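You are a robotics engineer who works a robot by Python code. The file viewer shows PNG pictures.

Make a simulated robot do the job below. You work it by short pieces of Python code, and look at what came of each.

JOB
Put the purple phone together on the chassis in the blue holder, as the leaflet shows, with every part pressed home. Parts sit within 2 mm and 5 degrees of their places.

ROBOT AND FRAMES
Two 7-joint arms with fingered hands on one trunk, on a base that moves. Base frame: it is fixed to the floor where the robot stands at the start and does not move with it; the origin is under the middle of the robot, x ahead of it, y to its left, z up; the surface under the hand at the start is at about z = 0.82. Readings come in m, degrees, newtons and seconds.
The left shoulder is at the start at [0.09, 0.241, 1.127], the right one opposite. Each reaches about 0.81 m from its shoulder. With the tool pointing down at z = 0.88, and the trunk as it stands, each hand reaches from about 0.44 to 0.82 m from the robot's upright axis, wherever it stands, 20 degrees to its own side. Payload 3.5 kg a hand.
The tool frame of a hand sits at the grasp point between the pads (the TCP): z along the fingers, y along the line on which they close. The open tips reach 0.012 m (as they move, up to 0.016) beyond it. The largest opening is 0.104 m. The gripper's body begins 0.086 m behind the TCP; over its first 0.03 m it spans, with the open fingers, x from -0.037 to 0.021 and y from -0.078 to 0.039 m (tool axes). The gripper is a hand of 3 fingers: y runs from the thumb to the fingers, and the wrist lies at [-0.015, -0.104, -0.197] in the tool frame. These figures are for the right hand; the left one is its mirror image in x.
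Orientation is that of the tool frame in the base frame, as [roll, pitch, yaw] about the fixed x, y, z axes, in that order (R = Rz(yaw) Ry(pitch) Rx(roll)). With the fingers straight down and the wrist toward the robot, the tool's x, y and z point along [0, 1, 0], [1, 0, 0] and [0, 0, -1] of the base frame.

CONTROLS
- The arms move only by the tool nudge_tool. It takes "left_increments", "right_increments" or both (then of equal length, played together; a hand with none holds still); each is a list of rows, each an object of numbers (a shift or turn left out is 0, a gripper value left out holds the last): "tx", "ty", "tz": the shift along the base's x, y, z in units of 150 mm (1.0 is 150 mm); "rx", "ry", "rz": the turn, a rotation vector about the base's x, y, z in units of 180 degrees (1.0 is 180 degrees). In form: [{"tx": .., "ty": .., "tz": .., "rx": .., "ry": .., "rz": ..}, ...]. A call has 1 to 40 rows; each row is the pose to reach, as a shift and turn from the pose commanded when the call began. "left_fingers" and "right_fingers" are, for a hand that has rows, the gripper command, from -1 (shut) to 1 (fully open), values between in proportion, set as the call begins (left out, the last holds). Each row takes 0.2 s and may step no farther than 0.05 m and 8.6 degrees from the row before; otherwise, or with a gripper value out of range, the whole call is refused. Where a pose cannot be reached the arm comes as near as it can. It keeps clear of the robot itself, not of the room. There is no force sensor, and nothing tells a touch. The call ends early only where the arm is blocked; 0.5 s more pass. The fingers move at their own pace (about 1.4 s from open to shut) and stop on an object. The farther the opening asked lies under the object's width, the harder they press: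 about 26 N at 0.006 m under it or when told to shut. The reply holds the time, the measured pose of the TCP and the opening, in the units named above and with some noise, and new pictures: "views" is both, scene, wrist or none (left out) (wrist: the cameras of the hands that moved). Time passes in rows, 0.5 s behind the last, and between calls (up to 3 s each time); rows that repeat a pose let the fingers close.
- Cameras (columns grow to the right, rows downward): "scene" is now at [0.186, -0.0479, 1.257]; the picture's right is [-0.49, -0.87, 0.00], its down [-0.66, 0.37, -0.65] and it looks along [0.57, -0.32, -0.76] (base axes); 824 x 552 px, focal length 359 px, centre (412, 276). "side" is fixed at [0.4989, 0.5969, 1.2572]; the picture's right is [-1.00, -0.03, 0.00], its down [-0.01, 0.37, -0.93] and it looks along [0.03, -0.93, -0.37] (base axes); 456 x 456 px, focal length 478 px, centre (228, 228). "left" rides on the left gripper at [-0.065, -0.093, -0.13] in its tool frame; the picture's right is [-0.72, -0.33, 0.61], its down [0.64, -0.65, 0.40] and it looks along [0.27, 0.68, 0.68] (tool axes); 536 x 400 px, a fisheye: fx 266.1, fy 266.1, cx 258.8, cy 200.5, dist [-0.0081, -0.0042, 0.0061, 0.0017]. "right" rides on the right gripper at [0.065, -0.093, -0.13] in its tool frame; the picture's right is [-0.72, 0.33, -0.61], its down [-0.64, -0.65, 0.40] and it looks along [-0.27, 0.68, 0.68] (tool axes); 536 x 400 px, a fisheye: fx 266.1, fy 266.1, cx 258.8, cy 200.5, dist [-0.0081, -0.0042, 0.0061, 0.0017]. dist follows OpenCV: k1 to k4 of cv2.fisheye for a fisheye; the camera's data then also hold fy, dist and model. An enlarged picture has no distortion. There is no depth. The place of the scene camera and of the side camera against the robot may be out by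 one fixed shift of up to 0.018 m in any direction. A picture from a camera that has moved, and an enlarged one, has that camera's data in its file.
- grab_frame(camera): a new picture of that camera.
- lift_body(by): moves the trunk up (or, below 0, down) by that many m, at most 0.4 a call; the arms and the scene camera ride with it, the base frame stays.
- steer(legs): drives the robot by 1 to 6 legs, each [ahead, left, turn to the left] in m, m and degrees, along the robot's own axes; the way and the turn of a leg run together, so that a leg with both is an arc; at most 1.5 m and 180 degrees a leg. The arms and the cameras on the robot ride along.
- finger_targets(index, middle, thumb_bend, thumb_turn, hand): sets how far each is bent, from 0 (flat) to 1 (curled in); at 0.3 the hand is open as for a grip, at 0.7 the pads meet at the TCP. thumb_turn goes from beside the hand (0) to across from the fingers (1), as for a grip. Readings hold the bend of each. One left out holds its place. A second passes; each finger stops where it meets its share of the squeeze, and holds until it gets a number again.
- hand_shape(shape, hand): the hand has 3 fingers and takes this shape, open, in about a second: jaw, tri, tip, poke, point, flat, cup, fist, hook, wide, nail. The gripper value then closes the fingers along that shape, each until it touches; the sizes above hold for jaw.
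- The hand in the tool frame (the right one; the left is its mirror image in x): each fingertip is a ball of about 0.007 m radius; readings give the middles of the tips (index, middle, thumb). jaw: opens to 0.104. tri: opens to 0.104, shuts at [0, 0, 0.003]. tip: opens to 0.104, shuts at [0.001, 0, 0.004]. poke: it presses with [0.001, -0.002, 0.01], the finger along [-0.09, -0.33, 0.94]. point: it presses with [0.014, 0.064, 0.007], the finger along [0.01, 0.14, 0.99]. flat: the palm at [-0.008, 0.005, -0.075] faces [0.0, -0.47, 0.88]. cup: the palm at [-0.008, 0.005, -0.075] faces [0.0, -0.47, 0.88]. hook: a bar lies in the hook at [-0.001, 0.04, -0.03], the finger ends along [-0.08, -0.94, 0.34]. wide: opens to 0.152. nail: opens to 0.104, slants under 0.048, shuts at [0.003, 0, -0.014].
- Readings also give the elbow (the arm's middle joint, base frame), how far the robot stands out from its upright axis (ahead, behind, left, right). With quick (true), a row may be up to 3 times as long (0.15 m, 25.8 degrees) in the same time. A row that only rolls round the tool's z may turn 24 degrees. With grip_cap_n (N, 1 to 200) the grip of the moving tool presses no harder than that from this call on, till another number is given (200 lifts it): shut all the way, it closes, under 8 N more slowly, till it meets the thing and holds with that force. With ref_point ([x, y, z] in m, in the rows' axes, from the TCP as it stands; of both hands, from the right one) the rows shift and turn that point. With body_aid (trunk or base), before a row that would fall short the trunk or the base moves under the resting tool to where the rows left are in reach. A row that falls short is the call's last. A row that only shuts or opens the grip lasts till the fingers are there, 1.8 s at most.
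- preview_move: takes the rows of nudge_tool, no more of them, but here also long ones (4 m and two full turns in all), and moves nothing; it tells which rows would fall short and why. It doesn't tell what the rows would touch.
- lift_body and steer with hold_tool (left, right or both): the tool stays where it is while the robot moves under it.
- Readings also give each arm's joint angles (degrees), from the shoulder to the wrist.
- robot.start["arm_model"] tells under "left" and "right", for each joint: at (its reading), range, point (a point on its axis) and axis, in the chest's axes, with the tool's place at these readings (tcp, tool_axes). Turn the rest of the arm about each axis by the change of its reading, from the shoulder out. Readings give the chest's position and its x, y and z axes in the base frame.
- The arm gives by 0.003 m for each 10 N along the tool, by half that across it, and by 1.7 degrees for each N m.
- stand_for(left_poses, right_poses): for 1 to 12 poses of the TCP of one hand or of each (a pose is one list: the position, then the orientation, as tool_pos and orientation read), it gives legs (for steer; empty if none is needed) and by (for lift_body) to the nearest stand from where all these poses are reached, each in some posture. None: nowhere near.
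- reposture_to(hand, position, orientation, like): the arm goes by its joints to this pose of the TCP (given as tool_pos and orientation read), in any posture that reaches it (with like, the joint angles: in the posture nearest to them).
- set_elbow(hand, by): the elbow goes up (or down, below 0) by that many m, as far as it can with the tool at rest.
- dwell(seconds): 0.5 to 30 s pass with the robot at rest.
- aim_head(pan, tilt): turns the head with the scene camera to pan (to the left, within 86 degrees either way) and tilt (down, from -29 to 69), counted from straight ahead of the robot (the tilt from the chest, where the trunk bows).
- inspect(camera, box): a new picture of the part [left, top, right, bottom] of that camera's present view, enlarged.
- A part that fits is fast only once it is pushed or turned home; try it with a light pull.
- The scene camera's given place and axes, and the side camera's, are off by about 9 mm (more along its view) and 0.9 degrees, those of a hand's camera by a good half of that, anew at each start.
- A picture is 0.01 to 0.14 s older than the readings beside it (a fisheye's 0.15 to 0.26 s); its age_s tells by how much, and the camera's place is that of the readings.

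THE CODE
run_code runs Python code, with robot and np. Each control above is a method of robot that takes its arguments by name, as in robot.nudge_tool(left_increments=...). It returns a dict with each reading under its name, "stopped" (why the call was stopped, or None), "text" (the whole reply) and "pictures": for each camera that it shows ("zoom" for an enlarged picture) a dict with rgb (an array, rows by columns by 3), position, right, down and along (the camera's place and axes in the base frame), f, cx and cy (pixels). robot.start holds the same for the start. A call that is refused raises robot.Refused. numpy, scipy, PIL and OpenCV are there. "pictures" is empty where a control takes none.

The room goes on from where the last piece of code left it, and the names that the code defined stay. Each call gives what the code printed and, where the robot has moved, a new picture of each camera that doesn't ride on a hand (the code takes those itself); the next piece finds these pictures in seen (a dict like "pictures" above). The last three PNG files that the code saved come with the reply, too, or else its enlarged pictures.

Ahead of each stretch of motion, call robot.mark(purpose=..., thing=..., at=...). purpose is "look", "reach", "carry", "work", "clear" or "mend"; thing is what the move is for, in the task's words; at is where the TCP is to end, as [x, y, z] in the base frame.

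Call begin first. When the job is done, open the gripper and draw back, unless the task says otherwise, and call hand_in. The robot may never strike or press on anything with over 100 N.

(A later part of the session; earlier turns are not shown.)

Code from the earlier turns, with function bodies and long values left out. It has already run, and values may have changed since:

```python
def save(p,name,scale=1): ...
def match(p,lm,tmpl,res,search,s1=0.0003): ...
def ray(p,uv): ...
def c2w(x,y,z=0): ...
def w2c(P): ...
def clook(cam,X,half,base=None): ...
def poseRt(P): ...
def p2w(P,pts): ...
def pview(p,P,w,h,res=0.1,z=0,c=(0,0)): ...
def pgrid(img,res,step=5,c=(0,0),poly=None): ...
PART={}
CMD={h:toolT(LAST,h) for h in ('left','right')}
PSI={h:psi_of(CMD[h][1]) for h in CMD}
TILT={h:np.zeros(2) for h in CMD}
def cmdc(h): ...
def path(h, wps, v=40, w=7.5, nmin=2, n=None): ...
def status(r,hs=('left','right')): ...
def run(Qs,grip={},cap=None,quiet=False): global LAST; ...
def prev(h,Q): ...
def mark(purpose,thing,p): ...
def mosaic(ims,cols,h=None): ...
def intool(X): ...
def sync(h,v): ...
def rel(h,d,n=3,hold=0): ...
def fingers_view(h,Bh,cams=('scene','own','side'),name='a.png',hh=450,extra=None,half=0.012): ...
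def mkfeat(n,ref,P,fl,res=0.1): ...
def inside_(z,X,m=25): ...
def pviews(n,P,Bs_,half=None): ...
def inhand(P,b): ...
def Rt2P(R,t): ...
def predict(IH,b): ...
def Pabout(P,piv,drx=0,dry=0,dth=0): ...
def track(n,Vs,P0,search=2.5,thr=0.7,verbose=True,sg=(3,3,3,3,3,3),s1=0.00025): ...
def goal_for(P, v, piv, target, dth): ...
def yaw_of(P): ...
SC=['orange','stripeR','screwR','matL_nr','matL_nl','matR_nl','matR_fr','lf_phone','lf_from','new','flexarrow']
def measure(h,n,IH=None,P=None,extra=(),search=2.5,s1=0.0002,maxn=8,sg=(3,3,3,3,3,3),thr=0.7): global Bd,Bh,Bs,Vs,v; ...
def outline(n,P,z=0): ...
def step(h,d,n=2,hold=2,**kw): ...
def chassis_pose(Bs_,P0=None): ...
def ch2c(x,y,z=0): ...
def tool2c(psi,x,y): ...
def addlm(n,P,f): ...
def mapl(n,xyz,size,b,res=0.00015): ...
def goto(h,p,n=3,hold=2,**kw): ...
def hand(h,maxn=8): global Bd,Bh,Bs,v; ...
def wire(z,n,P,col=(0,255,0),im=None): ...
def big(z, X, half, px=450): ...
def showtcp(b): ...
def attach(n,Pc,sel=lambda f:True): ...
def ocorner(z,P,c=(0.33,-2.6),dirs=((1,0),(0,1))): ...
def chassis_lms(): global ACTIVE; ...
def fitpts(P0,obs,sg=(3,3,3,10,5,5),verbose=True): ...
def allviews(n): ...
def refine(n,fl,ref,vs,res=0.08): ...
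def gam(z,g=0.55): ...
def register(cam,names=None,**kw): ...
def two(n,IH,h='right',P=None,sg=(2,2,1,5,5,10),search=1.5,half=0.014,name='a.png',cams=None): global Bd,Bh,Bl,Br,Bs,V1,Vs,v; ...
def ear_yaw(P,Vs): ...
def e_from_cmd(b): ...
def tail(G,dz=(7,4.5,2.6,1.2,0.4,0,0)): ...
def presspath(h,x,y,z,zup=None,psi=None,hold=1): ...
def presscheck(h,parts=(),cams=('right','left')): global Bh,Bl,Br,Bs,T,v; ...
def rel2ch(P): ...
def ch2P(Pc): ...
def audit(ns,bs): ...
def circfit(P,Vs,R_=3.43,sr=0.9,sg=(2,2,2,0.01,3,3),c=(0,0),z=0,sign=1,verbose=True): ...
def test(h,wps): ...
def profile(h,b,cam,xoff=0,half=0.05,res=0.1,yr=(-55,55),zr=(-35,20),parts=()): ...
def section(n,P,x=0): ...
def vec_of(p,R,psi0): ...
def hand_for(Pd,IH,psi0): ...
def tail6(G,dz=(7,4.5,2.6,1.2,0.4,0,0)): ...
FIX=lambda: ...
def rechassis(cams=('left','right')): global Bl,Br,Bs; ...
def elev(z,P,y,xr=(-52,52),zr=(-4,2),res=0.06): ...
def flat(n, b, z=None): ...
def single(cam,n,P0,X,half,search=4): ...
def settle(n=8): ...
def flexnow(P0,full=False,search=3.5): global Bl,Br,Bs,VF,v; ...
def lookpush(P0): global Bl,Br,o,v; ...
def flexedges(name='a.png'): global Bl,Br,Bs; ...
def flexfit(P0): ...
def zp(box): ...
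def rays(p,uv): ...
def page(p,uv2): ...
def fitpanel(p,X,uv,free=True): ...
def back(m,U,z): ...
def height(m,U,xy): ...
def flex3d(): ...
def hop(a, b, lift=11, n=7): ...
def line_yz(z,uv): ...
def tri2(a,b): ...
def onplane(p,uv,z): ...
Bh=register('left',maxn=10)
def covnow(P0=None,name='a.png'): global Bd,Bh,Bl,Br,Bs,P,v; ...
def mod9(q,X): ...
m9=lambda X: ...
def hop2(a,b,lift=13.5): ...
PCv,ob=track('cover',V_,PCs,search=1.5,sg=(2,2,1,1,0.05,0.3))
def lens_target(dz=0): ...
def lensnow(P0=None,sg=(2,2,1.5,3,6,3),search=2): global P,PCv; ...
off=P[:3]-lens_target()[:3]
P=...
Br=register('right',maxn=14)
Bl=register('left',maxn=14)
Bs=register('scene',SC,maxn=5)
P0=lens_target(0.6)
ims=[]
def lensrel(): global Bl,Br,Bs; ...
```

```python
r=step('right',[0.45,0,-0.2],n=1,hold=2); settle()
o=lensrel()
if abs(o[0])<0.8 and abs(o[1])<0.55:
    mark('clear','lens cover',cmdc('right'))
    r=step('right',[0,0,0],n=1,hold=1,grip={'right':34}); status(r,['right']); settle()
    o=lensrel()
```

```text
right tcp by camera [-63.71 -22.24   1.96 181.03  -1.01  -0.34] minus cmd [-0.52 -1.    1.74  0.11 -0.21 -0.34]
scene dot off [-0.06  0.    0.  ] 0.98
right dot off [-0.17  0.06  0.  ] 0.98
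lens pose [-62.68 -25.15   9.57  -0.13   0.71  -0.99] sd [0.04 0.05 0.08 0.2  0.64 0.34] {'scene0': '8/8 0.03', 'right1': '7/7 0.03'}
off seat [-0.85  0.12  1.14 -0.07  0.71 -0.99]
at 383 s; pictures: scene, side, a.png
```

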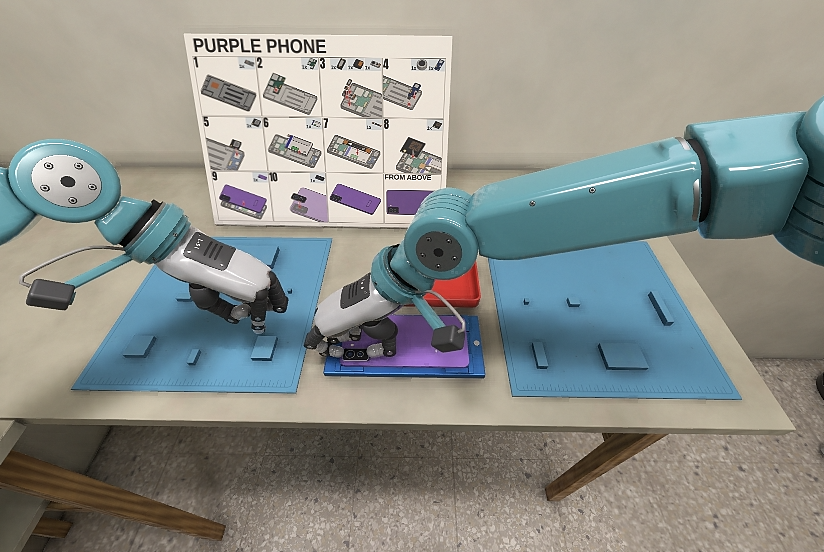

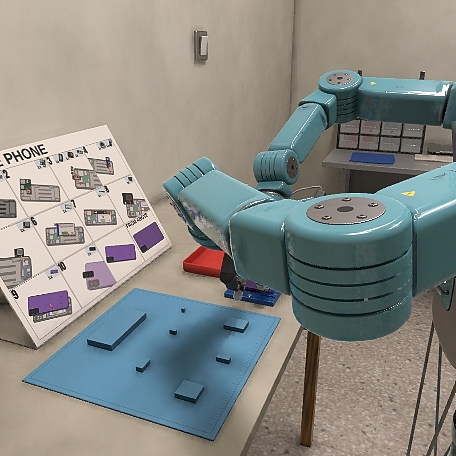

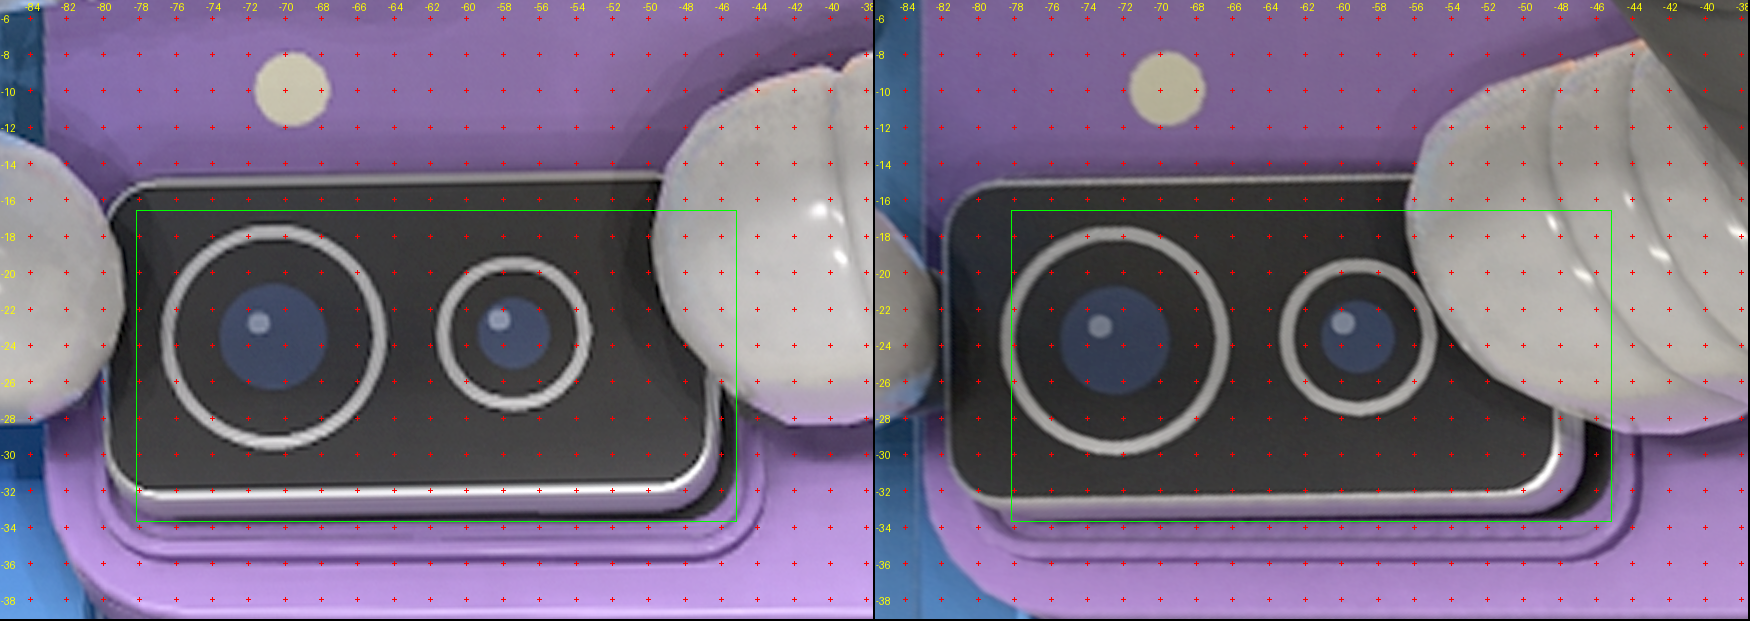

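```python
r=step('right',[0.6,0,-0.15],n=1,hold=2); settle()
o=lensrel()
if abs(o[0])<0.75 and abs(o[1])<0.55:
    mark('clear','lens cover',cmdc('right'))
    r=step('right',[0,0,0],n=1,hold=1,grip={'right':34}); status(r,['right']); settle()
    o=lensrel()
```

```text
right tcp by camera [-62.8  -22.32   2.03 181.    -0.97  -0.34] minus cmd [-0.22 -1.07  1.95  0.08 -0.17 -0.34]
scene dot off [-0.04  0.01  0.  ] 0.98
right dot off [-0.15  0.05  0.  ] 0.99
lens pose [-61.58 -25.36   9.91  -0.19   0.65  -1.24] sd [0.04 0.05 0.08 0.2  0.65 0.34] {'scene0': '8/8 0.04', 'right1': '7/7 0.02'}
off seat [ 0.25 -0.1   1.49 -0.13  0.65 -1.24]
right tcp [-62.8 -22.2   0.8] psi 181.0 cmd [-62.6 -21.2   0.1 180.9  -0.8   0. ] w 33.2 tips [[2.4, 23.9, -13.3], [-9.0, -3.5, -47.8], [0.9, -25.4, -14.8]] bend [0.68, 0.94, 0.5, 1.0] q [106.0, 11.0, -114.0, 93.0, 106.0, -31.0, -18.0]
t 385.2 stopped None chest [0.0865, -0.1261, 1.1308]
right NOT registered ['matL_nr', 'matS5']
right reg n 4 of 8 med 0.01 max 0.02 e [ 0.03 -0.   -0.  ] [ 0.  -0.7 -0.1] WEAK
right tcp by camera [-62.84 -22.22   1.67 181.    -1.    -0.31] minus cmd [-0.26 -0.97  1.59  0.08 -0.2  -0.31]
scene dot off [-0.08 -0.12  0.  ] 0.79
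right dot off [-0.18 -0.08  0.  ] 0.99
lens pose [-61.32 -25.     8.63  -0.21   0.47  -0.48] sd [0.04 0.05 0.08 0.2  0.66 0.33] {'scene0': '8/8 0.04', 'right1': '8/8 0.06'}
off seat [ 0.51  0.27  0.2  -0.15  0.47 -0.48]
at 385 s; pictures: scene, side, a.png
```

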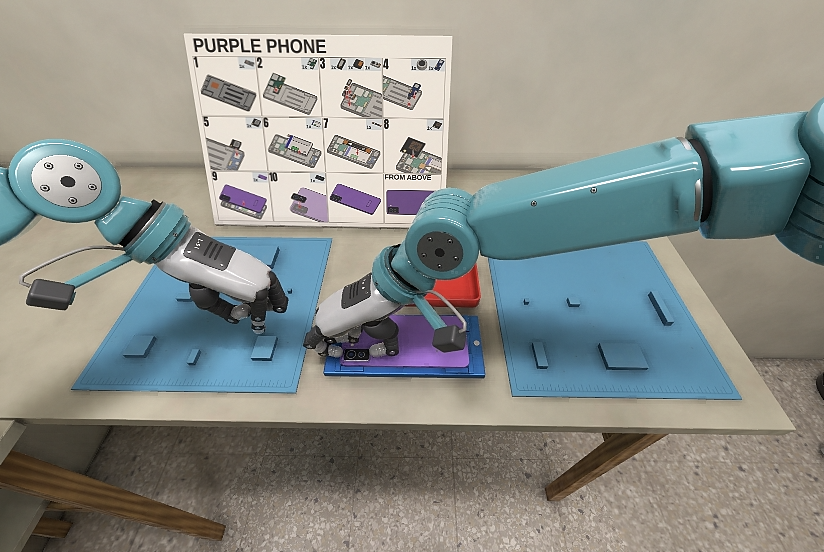

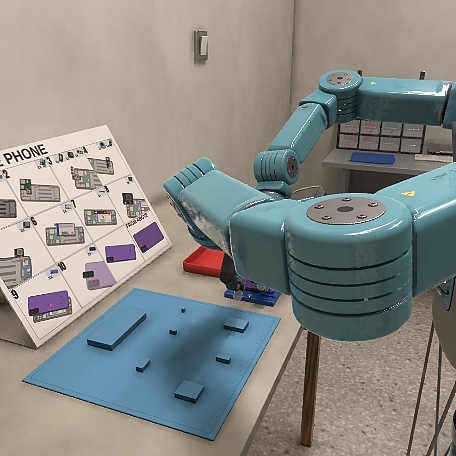

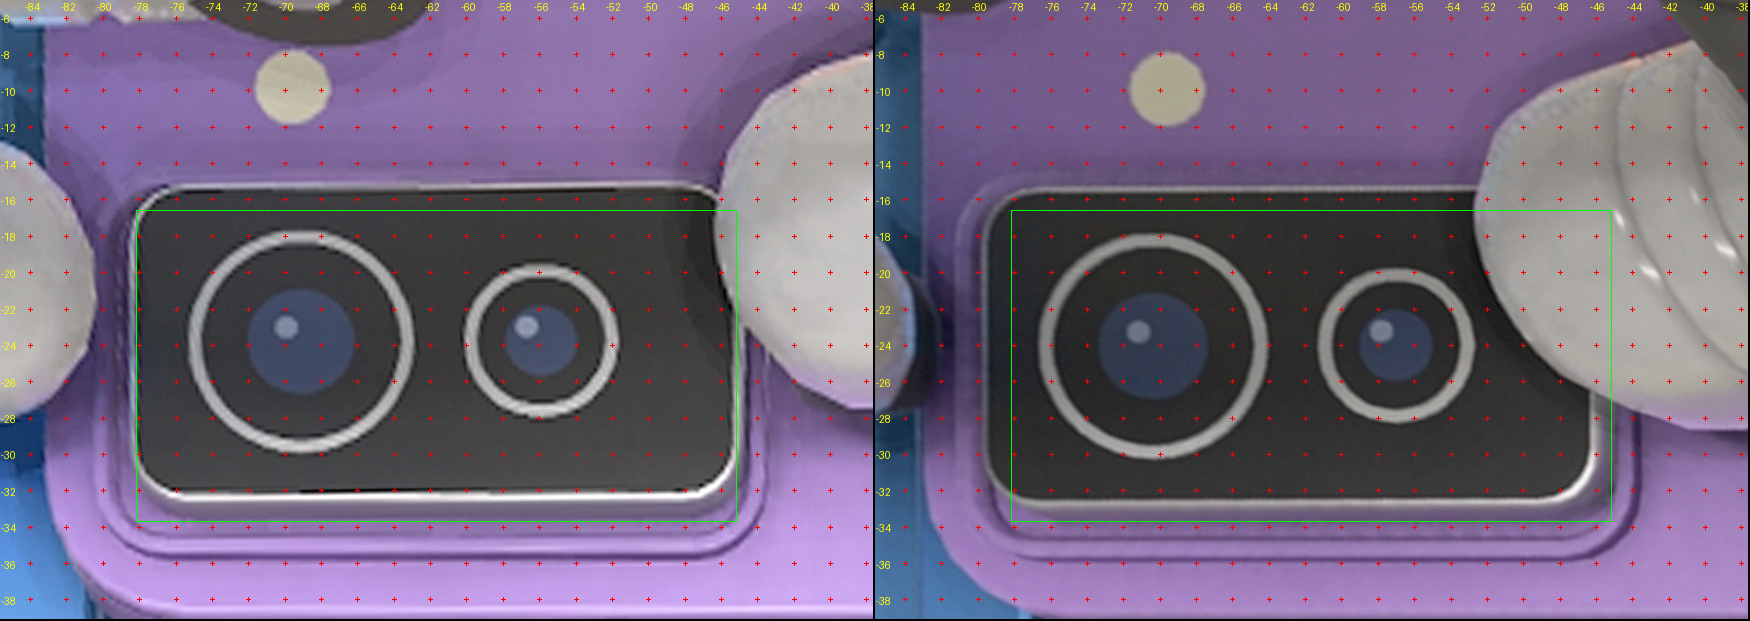

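```python
cr=cmdc('right'); cl=cmdc('left')
Qr=np.r_[[cr+[0,0,d,0,0,0] for d in (2.5,8,16)]]
sv=(CMD['right'],PSI['right'],TILT['right'].copy()); sync('right',Qr[-1])
Qr=np.r_[Qr,path('right',[[-35,-20,32,181,0,0],[60,-12,46,180,0,0],[150,-5,50,180,0,0]],v=28,n=13)]
CMD['right'],PSI['right'],TILT['right']=sv
Gl=np.array([-64.1,-23.9,12.8,0,0,0])
Ql=np.r_[[cl]*8,path('left',[[-110,-18,42,0,0,0],Gl+[0,0,16,0,0,0]],v=25,n=8),tail6(Gl,(12,8.5,5.5,3,1.2,0.2,0,0))]
n=min(len(Ql),len(Qr)); print((Qr[:n,0]-Ql[:n,0]).round(0)); prev('left',Ql); prev('right',Qr)
mark('work','lens cover',Gl)
run({'left':Ql,'right':Qr},cap=200); settle()
presscheck('left',cams=('scene','left','right'))
```

```text
[122. 122. 122. 126. 139. 157. 177. 196. 211. 215. 215. 214. 214. 213. 214. 214.]
every row is in reach
left fingertips at the last pose, as now bent (base frame): [[0.46, -0.172, 0.842], [0.471, -0.173, 0.892], [0.457, -0.169, 0.886]]
every row is in reach
right fingertips at the last pose, as now bent (base frame): [[0.412, -0.356, 0.897], [0.413, -0.386, 0.931], [0.396, -0.402, 0.898]]
left tcp [-60.1 -22.   16.1] psi 0.1 cmd [-64.1 -23.9  12.8   0.    0.    0. ] w 0.2 tips [[-2.7, -2.7, 1.2], [8.7, -4.5, -46.5], [-5.4, -4.6, -40.7]] bend [0.72, 0.93, 1.0, 1.0] q [87.0, 44.0, -88.0, 110.0, 95.0, -53.0, -30.0]
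right tcp [150.7  -7.   50.9] psi 180.5 cmd [150.  -5.  50. 180.   0.   0.] w 33.3 tips [[2.4, 23.9, -13.3], [-8.8, -4.0, -46.6], [0.9, -25.4, -14.8]] bend [0.68, 0.93, 0.5, 1.0] q [110.0, 49.0, -111.0, 109.0, 117.0, -45.0, -45.0]
t 390.9 stopped None chest [0.0851, -0.1274, 1.133]
left NOT registered ['matS10']
left reg n 3 of 8 med 0.14 max 0.23 e [-0.54  0.32  0.21] [-2.6 -3.1  2. ] WEAK
left tcp by camera [-59.85 -22.25  16.84   0.14   0.38   0.63] minus cmd [4.25 1.65 4.04 0.14 0.38 0.63]
tip [-62.6 -24.9  15.7]
at 391 s; pictures: scene, side, a.png
```

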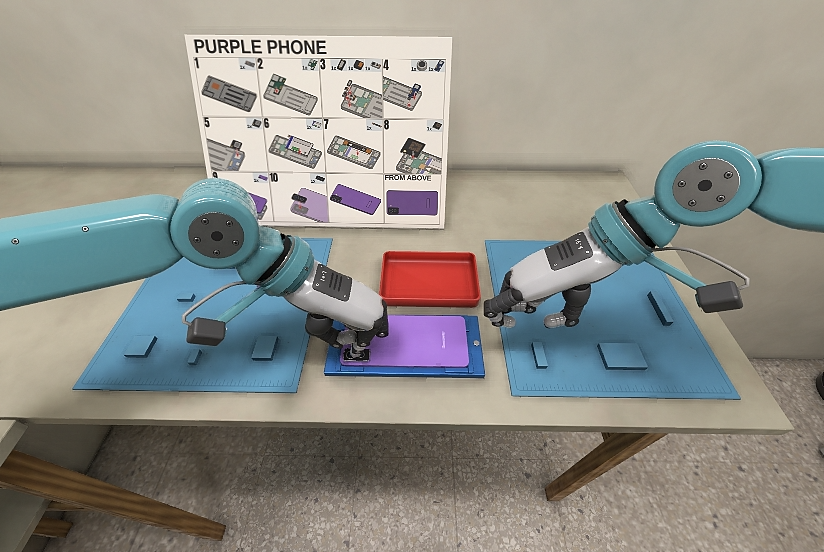

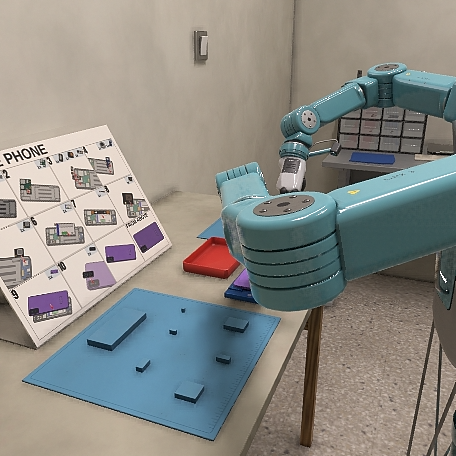

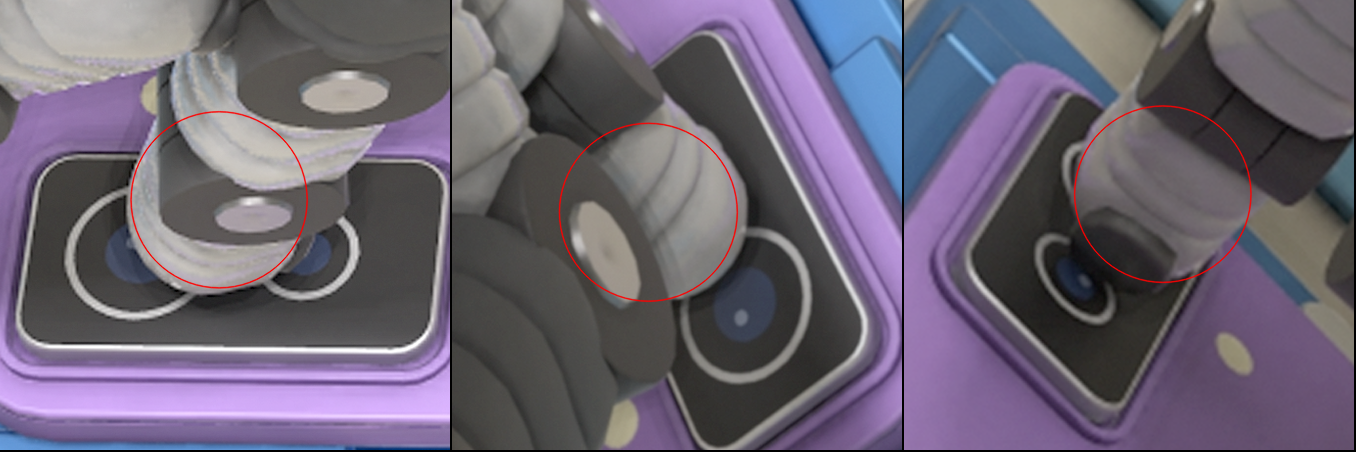

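```python
cl=cmdc('left'); mark('work','lens cover',cl-[0,0,2.8,0,0,0])
r=step('left',[0,0,-2.8],n=2,hold=2); status(r,['left'])
cl=cmdc('left'); Gl=np.array([-165,-10,52,0,0,0]); mark('clear','lens cover',Gl)
Ql=np.r_[[cl+[0,0,d,0,0,0] for d in (3,8,15)]]
sv=(CMD['left'],PSI['left'],TILT['left'].copy()); sync('left',Ql[-1])
Ql=np.r_[Ql,path('left',[[-85,-21,40,0,0,0],Gl],v=25,n=8)]
CMD['left'],PSI['left'],TILT['left']=sv
run({'left':Ql}); settle()
Bl=register('left',maxn=14); Br=register('right',maxn=14); Bs=register('scene',SC,maxn=5)
V_=[clook(b['cam'],p2w(PCv,[c[0],c[1],0])[0],0.022,b) for b in (Bs,Bl,Br) for c in ((-63,-18),(52,0))]
keepF=PART['cover']['F']; PART['cover']['F']=[f for f in keepF if f['p'][1]>-15]
Pq,ob=track('cover',V_,PCv,search=1.5,sg=(1,1,0.5,0.5,0.05,0.2),thr=0.8); PCv=Pq
Pl,ob=track('lens',pviews('lens',lens_target(),[Bs,Bl,Br]),lens_target(),search=1.5,sg=(2,2,1,2,2,2)); print('lens off seat',(Pl-lens_target()).round(2))
zz=clook('scene',c2w(0,0,4),0.1,Bs)
save(pgrid(pview(gam(zz,0.8),PCv,200,100,0.115,z=0),0.115,10),'a.png')
X=c2w(-62,-25,7); save(mosaic([gam(big(clook(b['cam'],X,0.028,b),X,0.028,590),0.7) for b in (Bs,Bl,Br)],3),'b.png')
```

```text
left tcp [-60.3 -22.1  16.3] psi 0.0 cmd [-64.1 -23.9  10.    0.    0.    0. ] w 0.2 tips [[-2.8, -1.9, 1.6], [8.7, -4.5, -46.5], [-6.2, -3.6, -40.9]] bend [0.71, 0.93, 1.0, 1.0] q [87.0, 44.0, -88.0, 110.0, 95.0, -53.0, -31.0]
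t 392.1 stopped None chest [0.0847, -0.1272, 1.1331]
left tcp [-162.1   -8.9   50.6] psi 0.2 cmd [-165.  -10.   52.    0.    0.    0.] w 0.2 tips [[-2.5, -1.0, 3.0], [8.7, -4.5, -46.5], [-6.2, -3.6, -40.9]] bend [0.71, 0.93, 1.0, 1.0] q [89.0, 58.0, -84.0, 108.0, 109.0, -61.0, -48.0]
t 394.7 stopped None chest [0.0848, -0.1264, 1.1329]
left NOT registered []
left reg n 7 of 13 med 0.04 max 0.10 e [ 0.07 -0.06  0.  ] [-0.9 -2.5  0.7] 
right reg n 17 of 19 med 0.09 max 0.19 e [-0.05  0.    0.01] [ 0.7 -2.  -0.1] 
scene reg n 5 of 5 med 0.02 max 0.02 e [ 0.01 -0.01 -0.  ] [ 1.5 -1.   1.1] 
cover pose [ 0.49  0.12  6.49  0.   -0.05 -0.03] sd [0.03 0.03 0.04 0.03 0.05 0.04] {'scene0': '1/1 0.03', 'scene1': '3/3 0.03', 'left2': '1/1 0.04', 'left3': '3/3 0.03', 'right4': '1/1 0.04', 'right5': '2/2 0.05'}
lens pose [-61.29 -25.26   8.66  -0.05   0.04  -0.02] sd [0.02 0.02 0.03 0.13 0.41 0.18] {'scene0': '8/8 0.05', 'left1': '8/8 0.04', 'right2': '8/8 0.04'}
lens off seat [-0.09 -0.22  0.18 -0.05  0.04 -0.02]
at 395 s; pictures: scene, side, a.png, b.png
```

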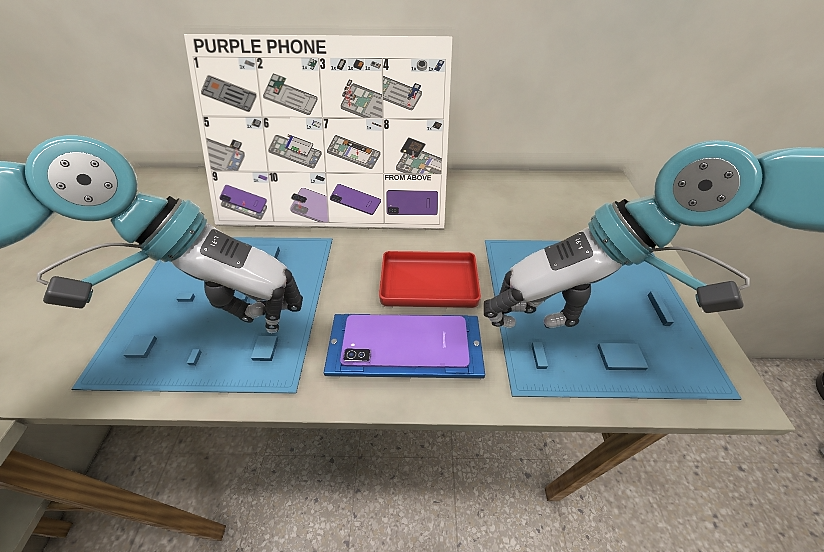

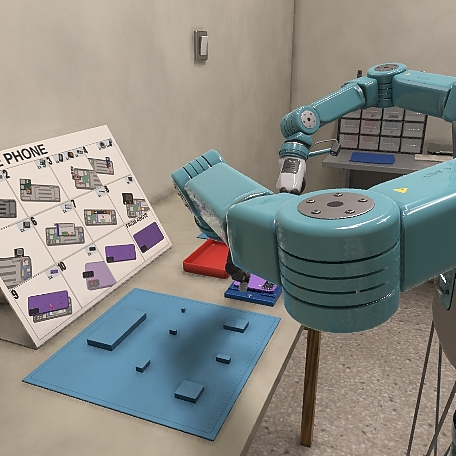

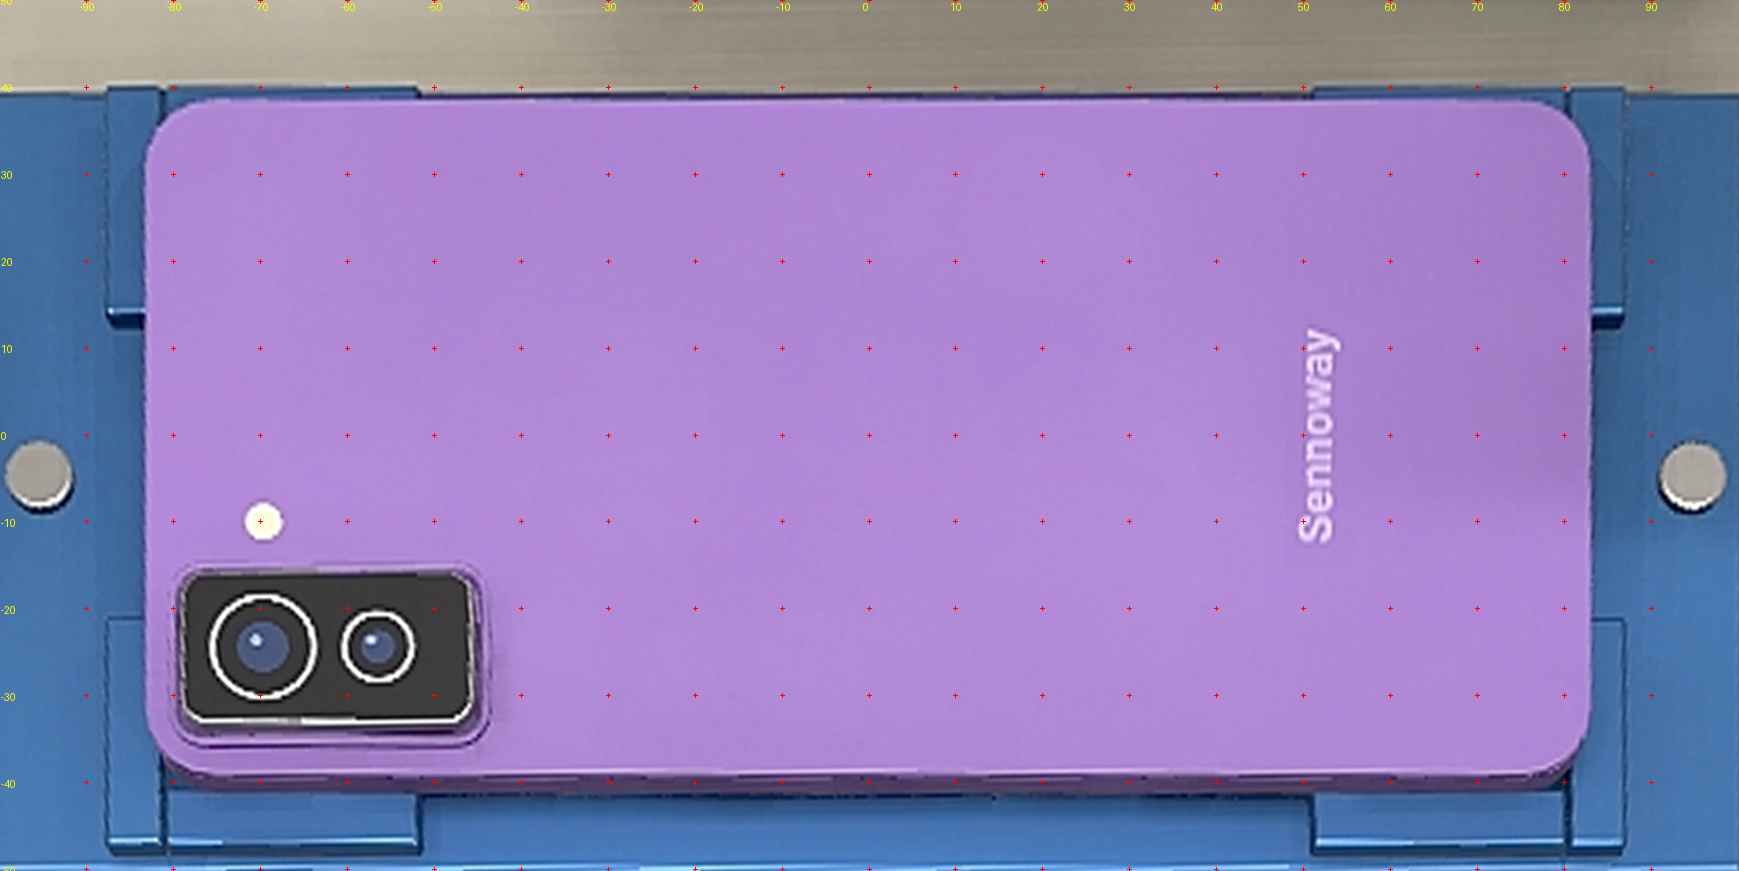

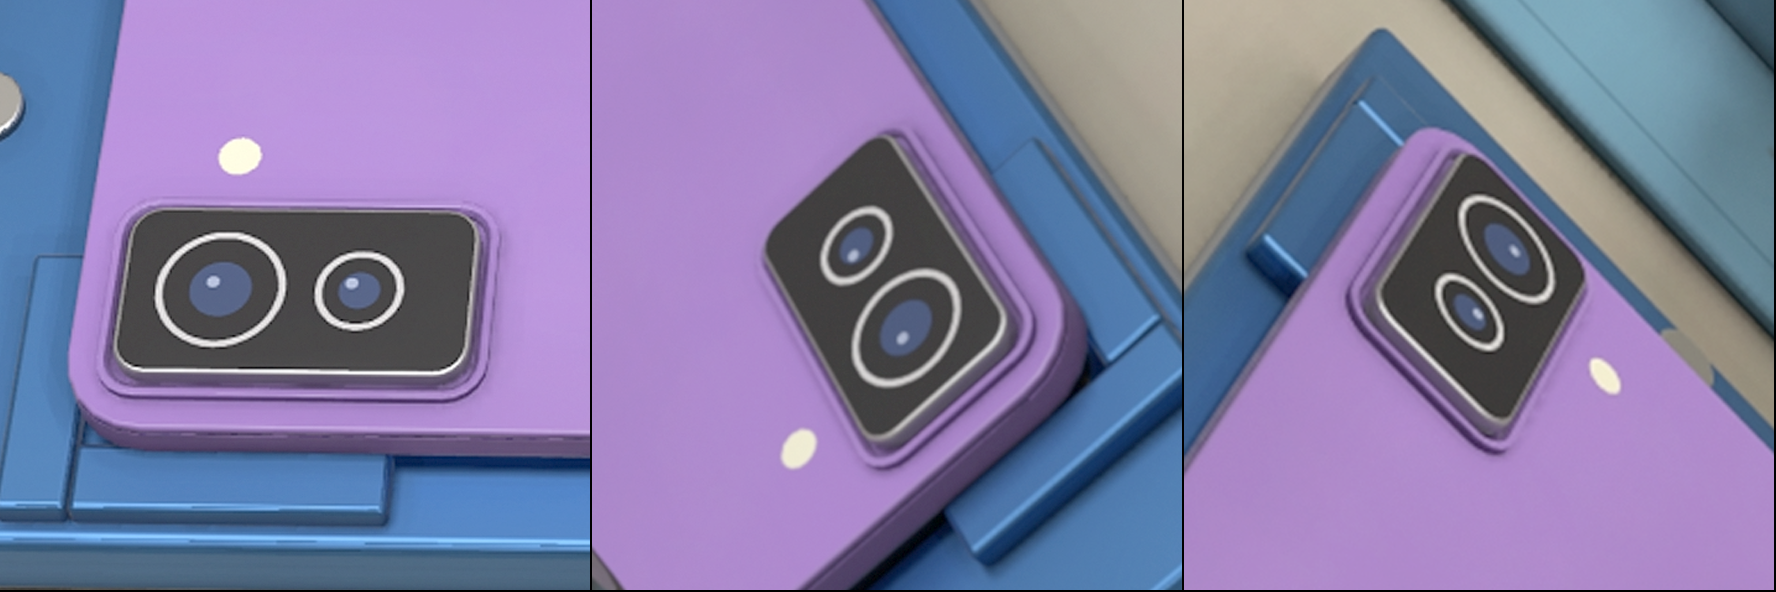

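```python
ims=[]
for b,x in ((Bl,-82),(Br,82)):
    z_=clook(b['cam'],p2w(PCv,[x,-2,-6])[0],0.02,b); print(b['cam'],w2c(z_['position']).round(0))
    ims.append(pgrid(gam(dict(rgb=pview(z_,PCv,20,36,0.04,z=-8.65,c=(x,-2))),0.45)['rgb'],0.04,2,c=(x,-2)))
z_=clook('scene',p2w(PCv,[0,-39,-6])[0],0.02,Bs)
ims.append(pgrid(gam(dict(rgb=pview(z_,PCv,30,20,0.04,z=-8.65,c=(0,-37))),0.45)['rgb'],0.04,2,c=(0,-37)))
save(mosaic(ims,3),'a.png')
save(mosaic([gam(big(clook(b['cam'],p2w(PCv,[x,0,-4])[0],0.045,b),p2w(PCv,[x,0,-4])[0],0.045,850),0.6) for b,x in ((Bl,-82),(Br,82))],2),'b.png')
```

```text
left [-250.  -70.  180.]
right [243. -71. 181.]
at 395 s; pictures: a.png, b.png
```

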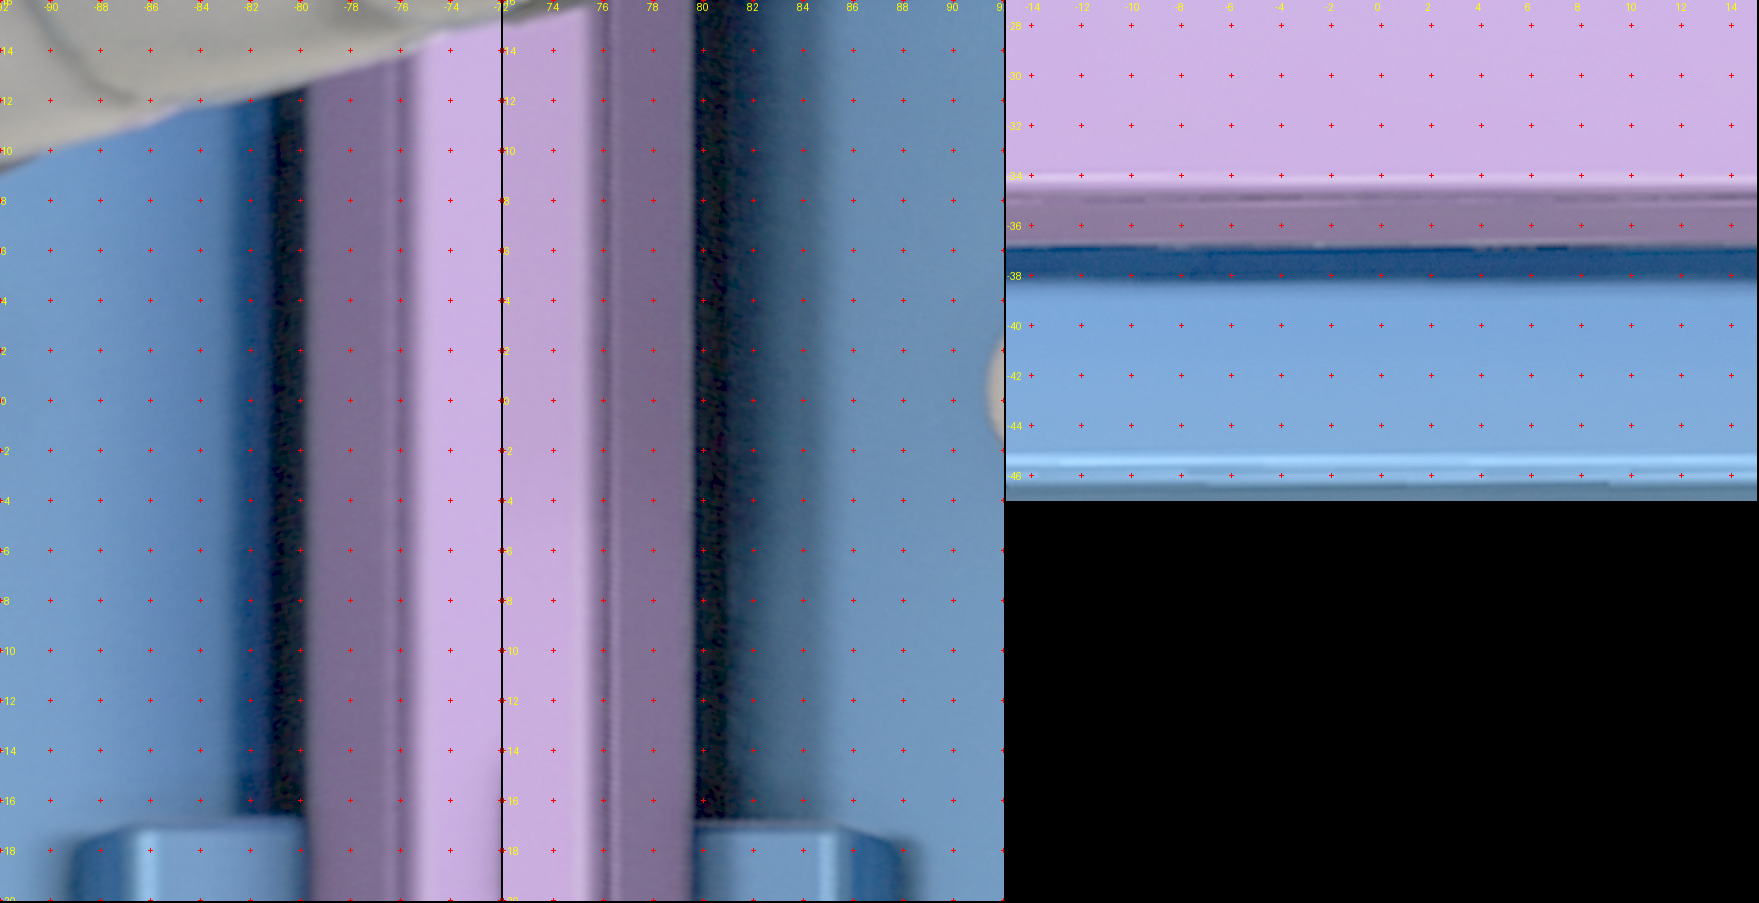

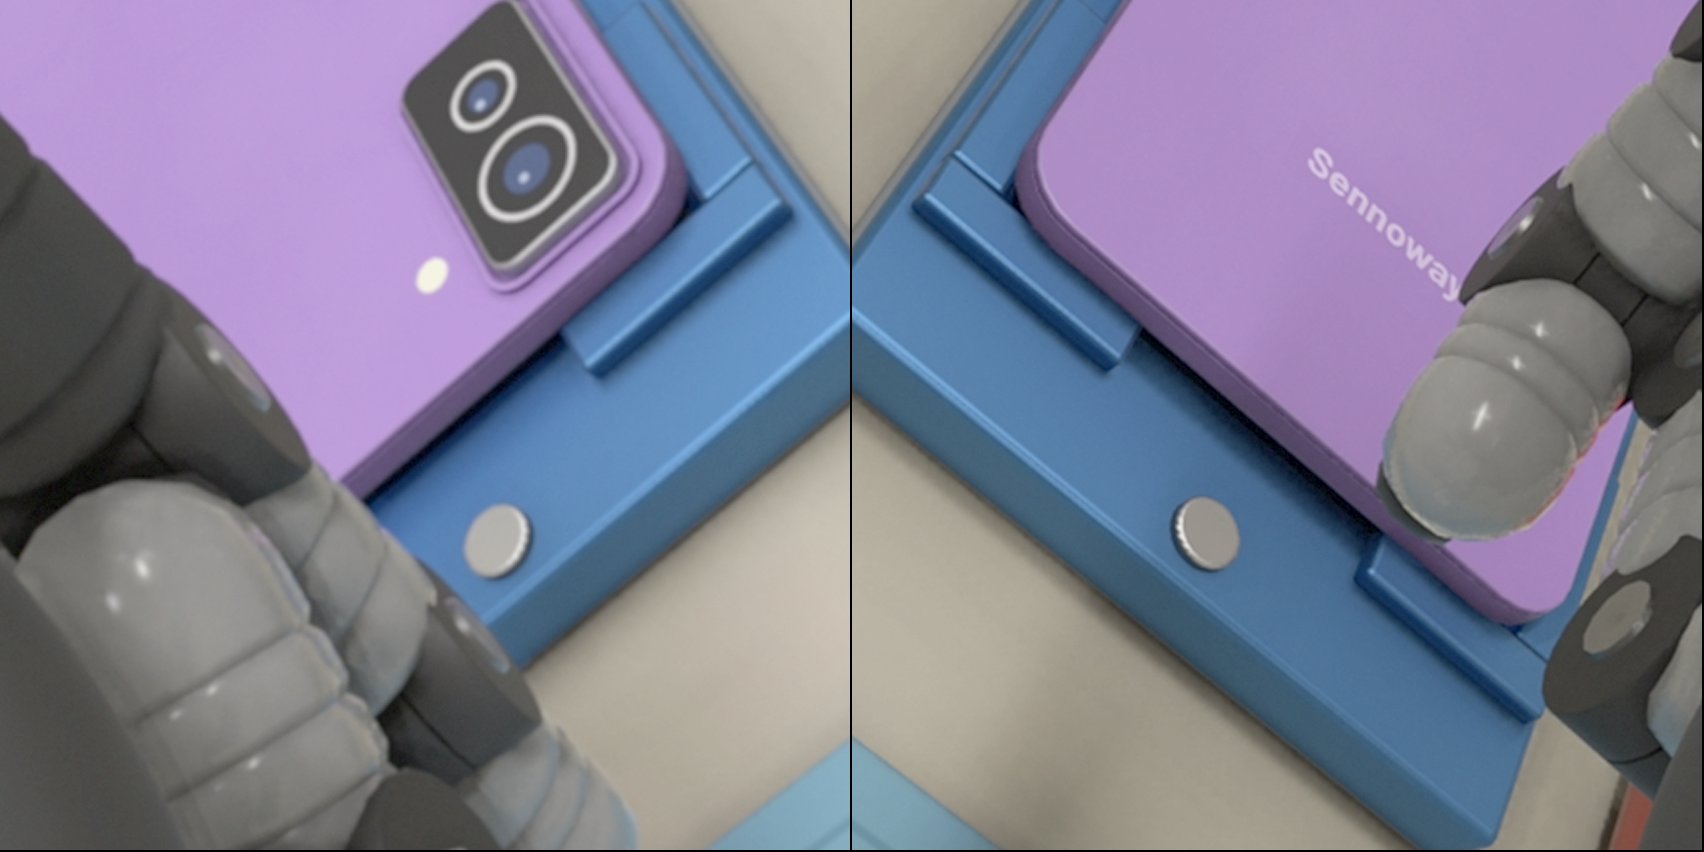

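```python
Gl=np.array([-225,-45,125,10,0,0]); Gr=np.array([225,-40,125,170,0,0])
mark('clear','purple phone',Gl)
r=robot.hand_shape(shape='jaw',hand='left'); LAST=r
Ql=path('left',[Gl],n=8); Qr=path('right',[Gr],n=8); prev('left',Ql); prev('right',Qr)
run({'left':Ql,'right':Qr},{'left':104,'right':104}); settle()
Bs=register('scene',SC,maxn=5)
V_=[clook('scene',p2w(PCv,[c[0],c[1],0])[0],0.022,Bs) for c in ((-63,-18),(52,0))]
Pq,ob=track('cover',V_,PCv,search=1.5,sg=(1,1,0.02,0.5,0.02,0.02),thr=0.8)
Pl,ob=track('lens',pviews('lens',Pl,[Bs]),Pl,search=1.5,sg=(2,2,0.02,2,0.02,0.02))
save(gam(clook('scene',c2w(0,40,0),0.16,Bs),0.85),'a.png',1.5)
```

```text
every row is in reach
left fingertips at the last pose, as now bent (base frame): [[0.482, -0.067, 0.953], [0.498, -0.073, 0.953], [0.507, 0.042, 0.955]]
every row is in reach
right fingertips at the last pose, as now bent (base frame): [[0.358, -0.416, 0.972], [0.353, -0.446, 1.005], [0.334, -0.459, 0.973]]
left tcp [-223.4  -45.3  124. ] psi 9.8 cmd [-225.  -45.  125.   10.    0.    0.] w 103.0 tips [[-6.8, 56.3, 4.1], [10.4, 59.4, 3.3], [0.0, -59.0, 1.7]] bend [0.32, 0.3, 0.3, 0.97] q [96.0, 74.0, -78.0, 119.0, 114.0, -66.0, -39.0]
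right tcp [226.5 -39.2 122. ] psi 170.4 cmd [225. -40. 125. 170.   0.   0.] w 103.9 tips [[0.1, 57.6, 2.4], [-8.8, -4.0, -46.6], [-0.3, -60.0, 1.9]] bend [0.3, 0.93, 0.33, 0.97] q [124.0, 68.0, -111.0, 121.0, 118.0, -54.0, -36.0]
t 398.0 stopped None chest [0.0856, -0.1265, 1.1305]
scene reg n 5 of 5 med 0.02 max 0.03 e [ 0.01 -0.   -0.  ] [ 1.5 -1.1  1.1] 
cover pose [ 0.52  0.13  6.49  0.   -0.05 -0.03] sd [0.04 0.05 0.02 0.05 0.02 0.02] {'scene0': '1/1 0.00', 'scene1': '3/3 0.00'}
lens pose [-61.25 -25.25   8.66  -0.02   0.04  -0.02] sd [0.03 0.03 0.02 0.21 0.02 0.02] {'scene0': '8/8 0.01'}
at 398 s; pictures: scene, side, a.png
```

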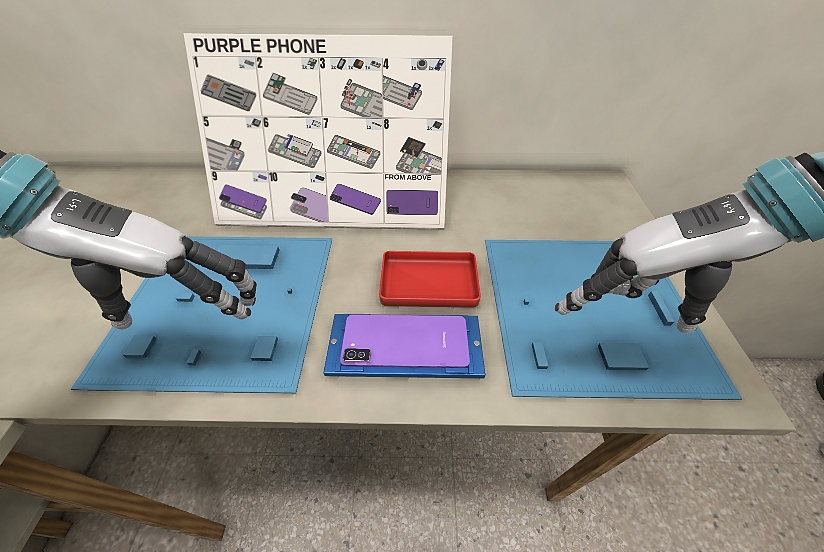

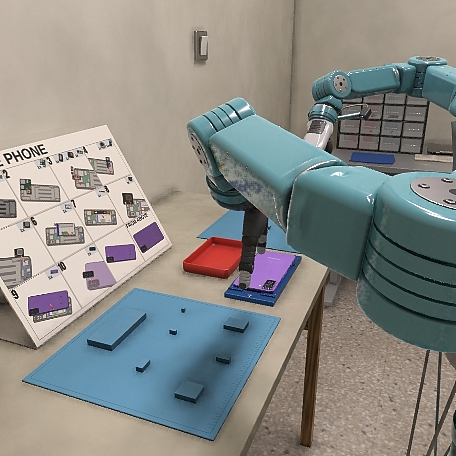

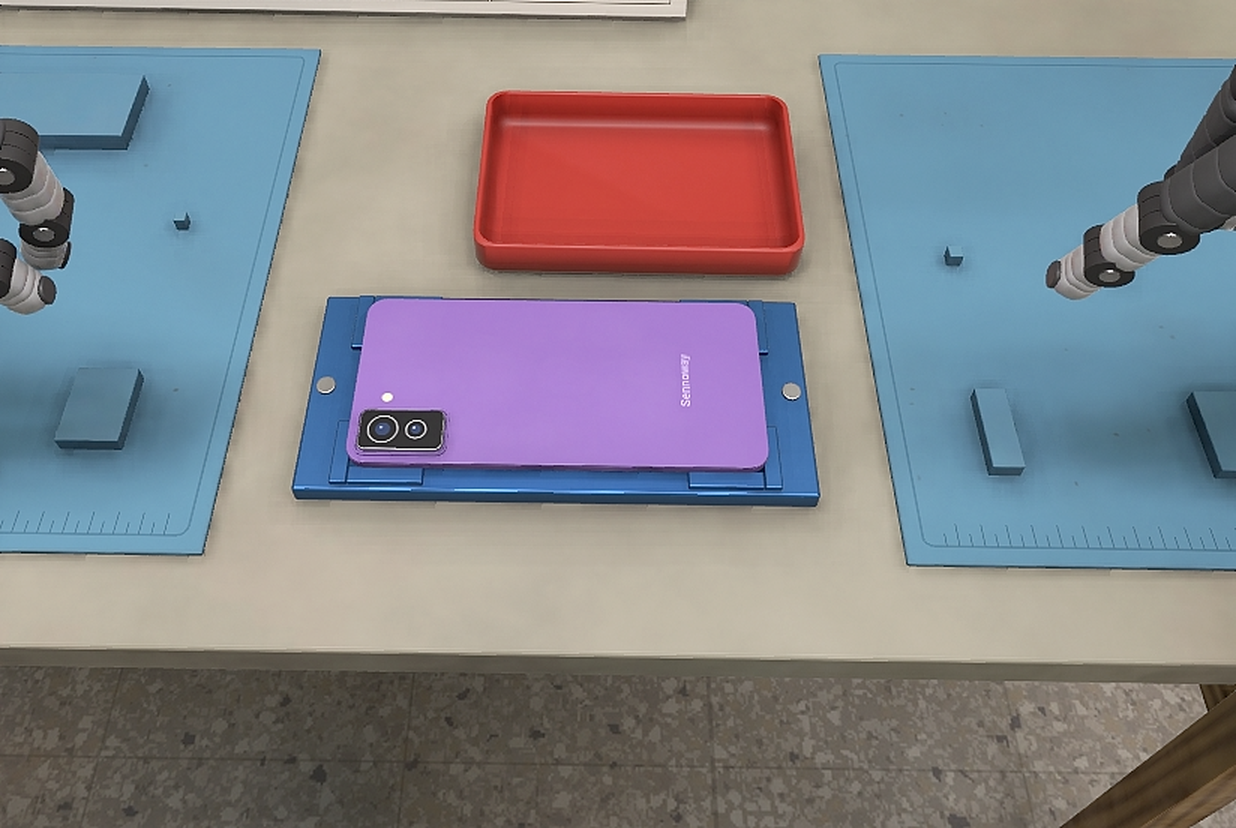

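Request:
hand_in()

```text
Handed in.
```

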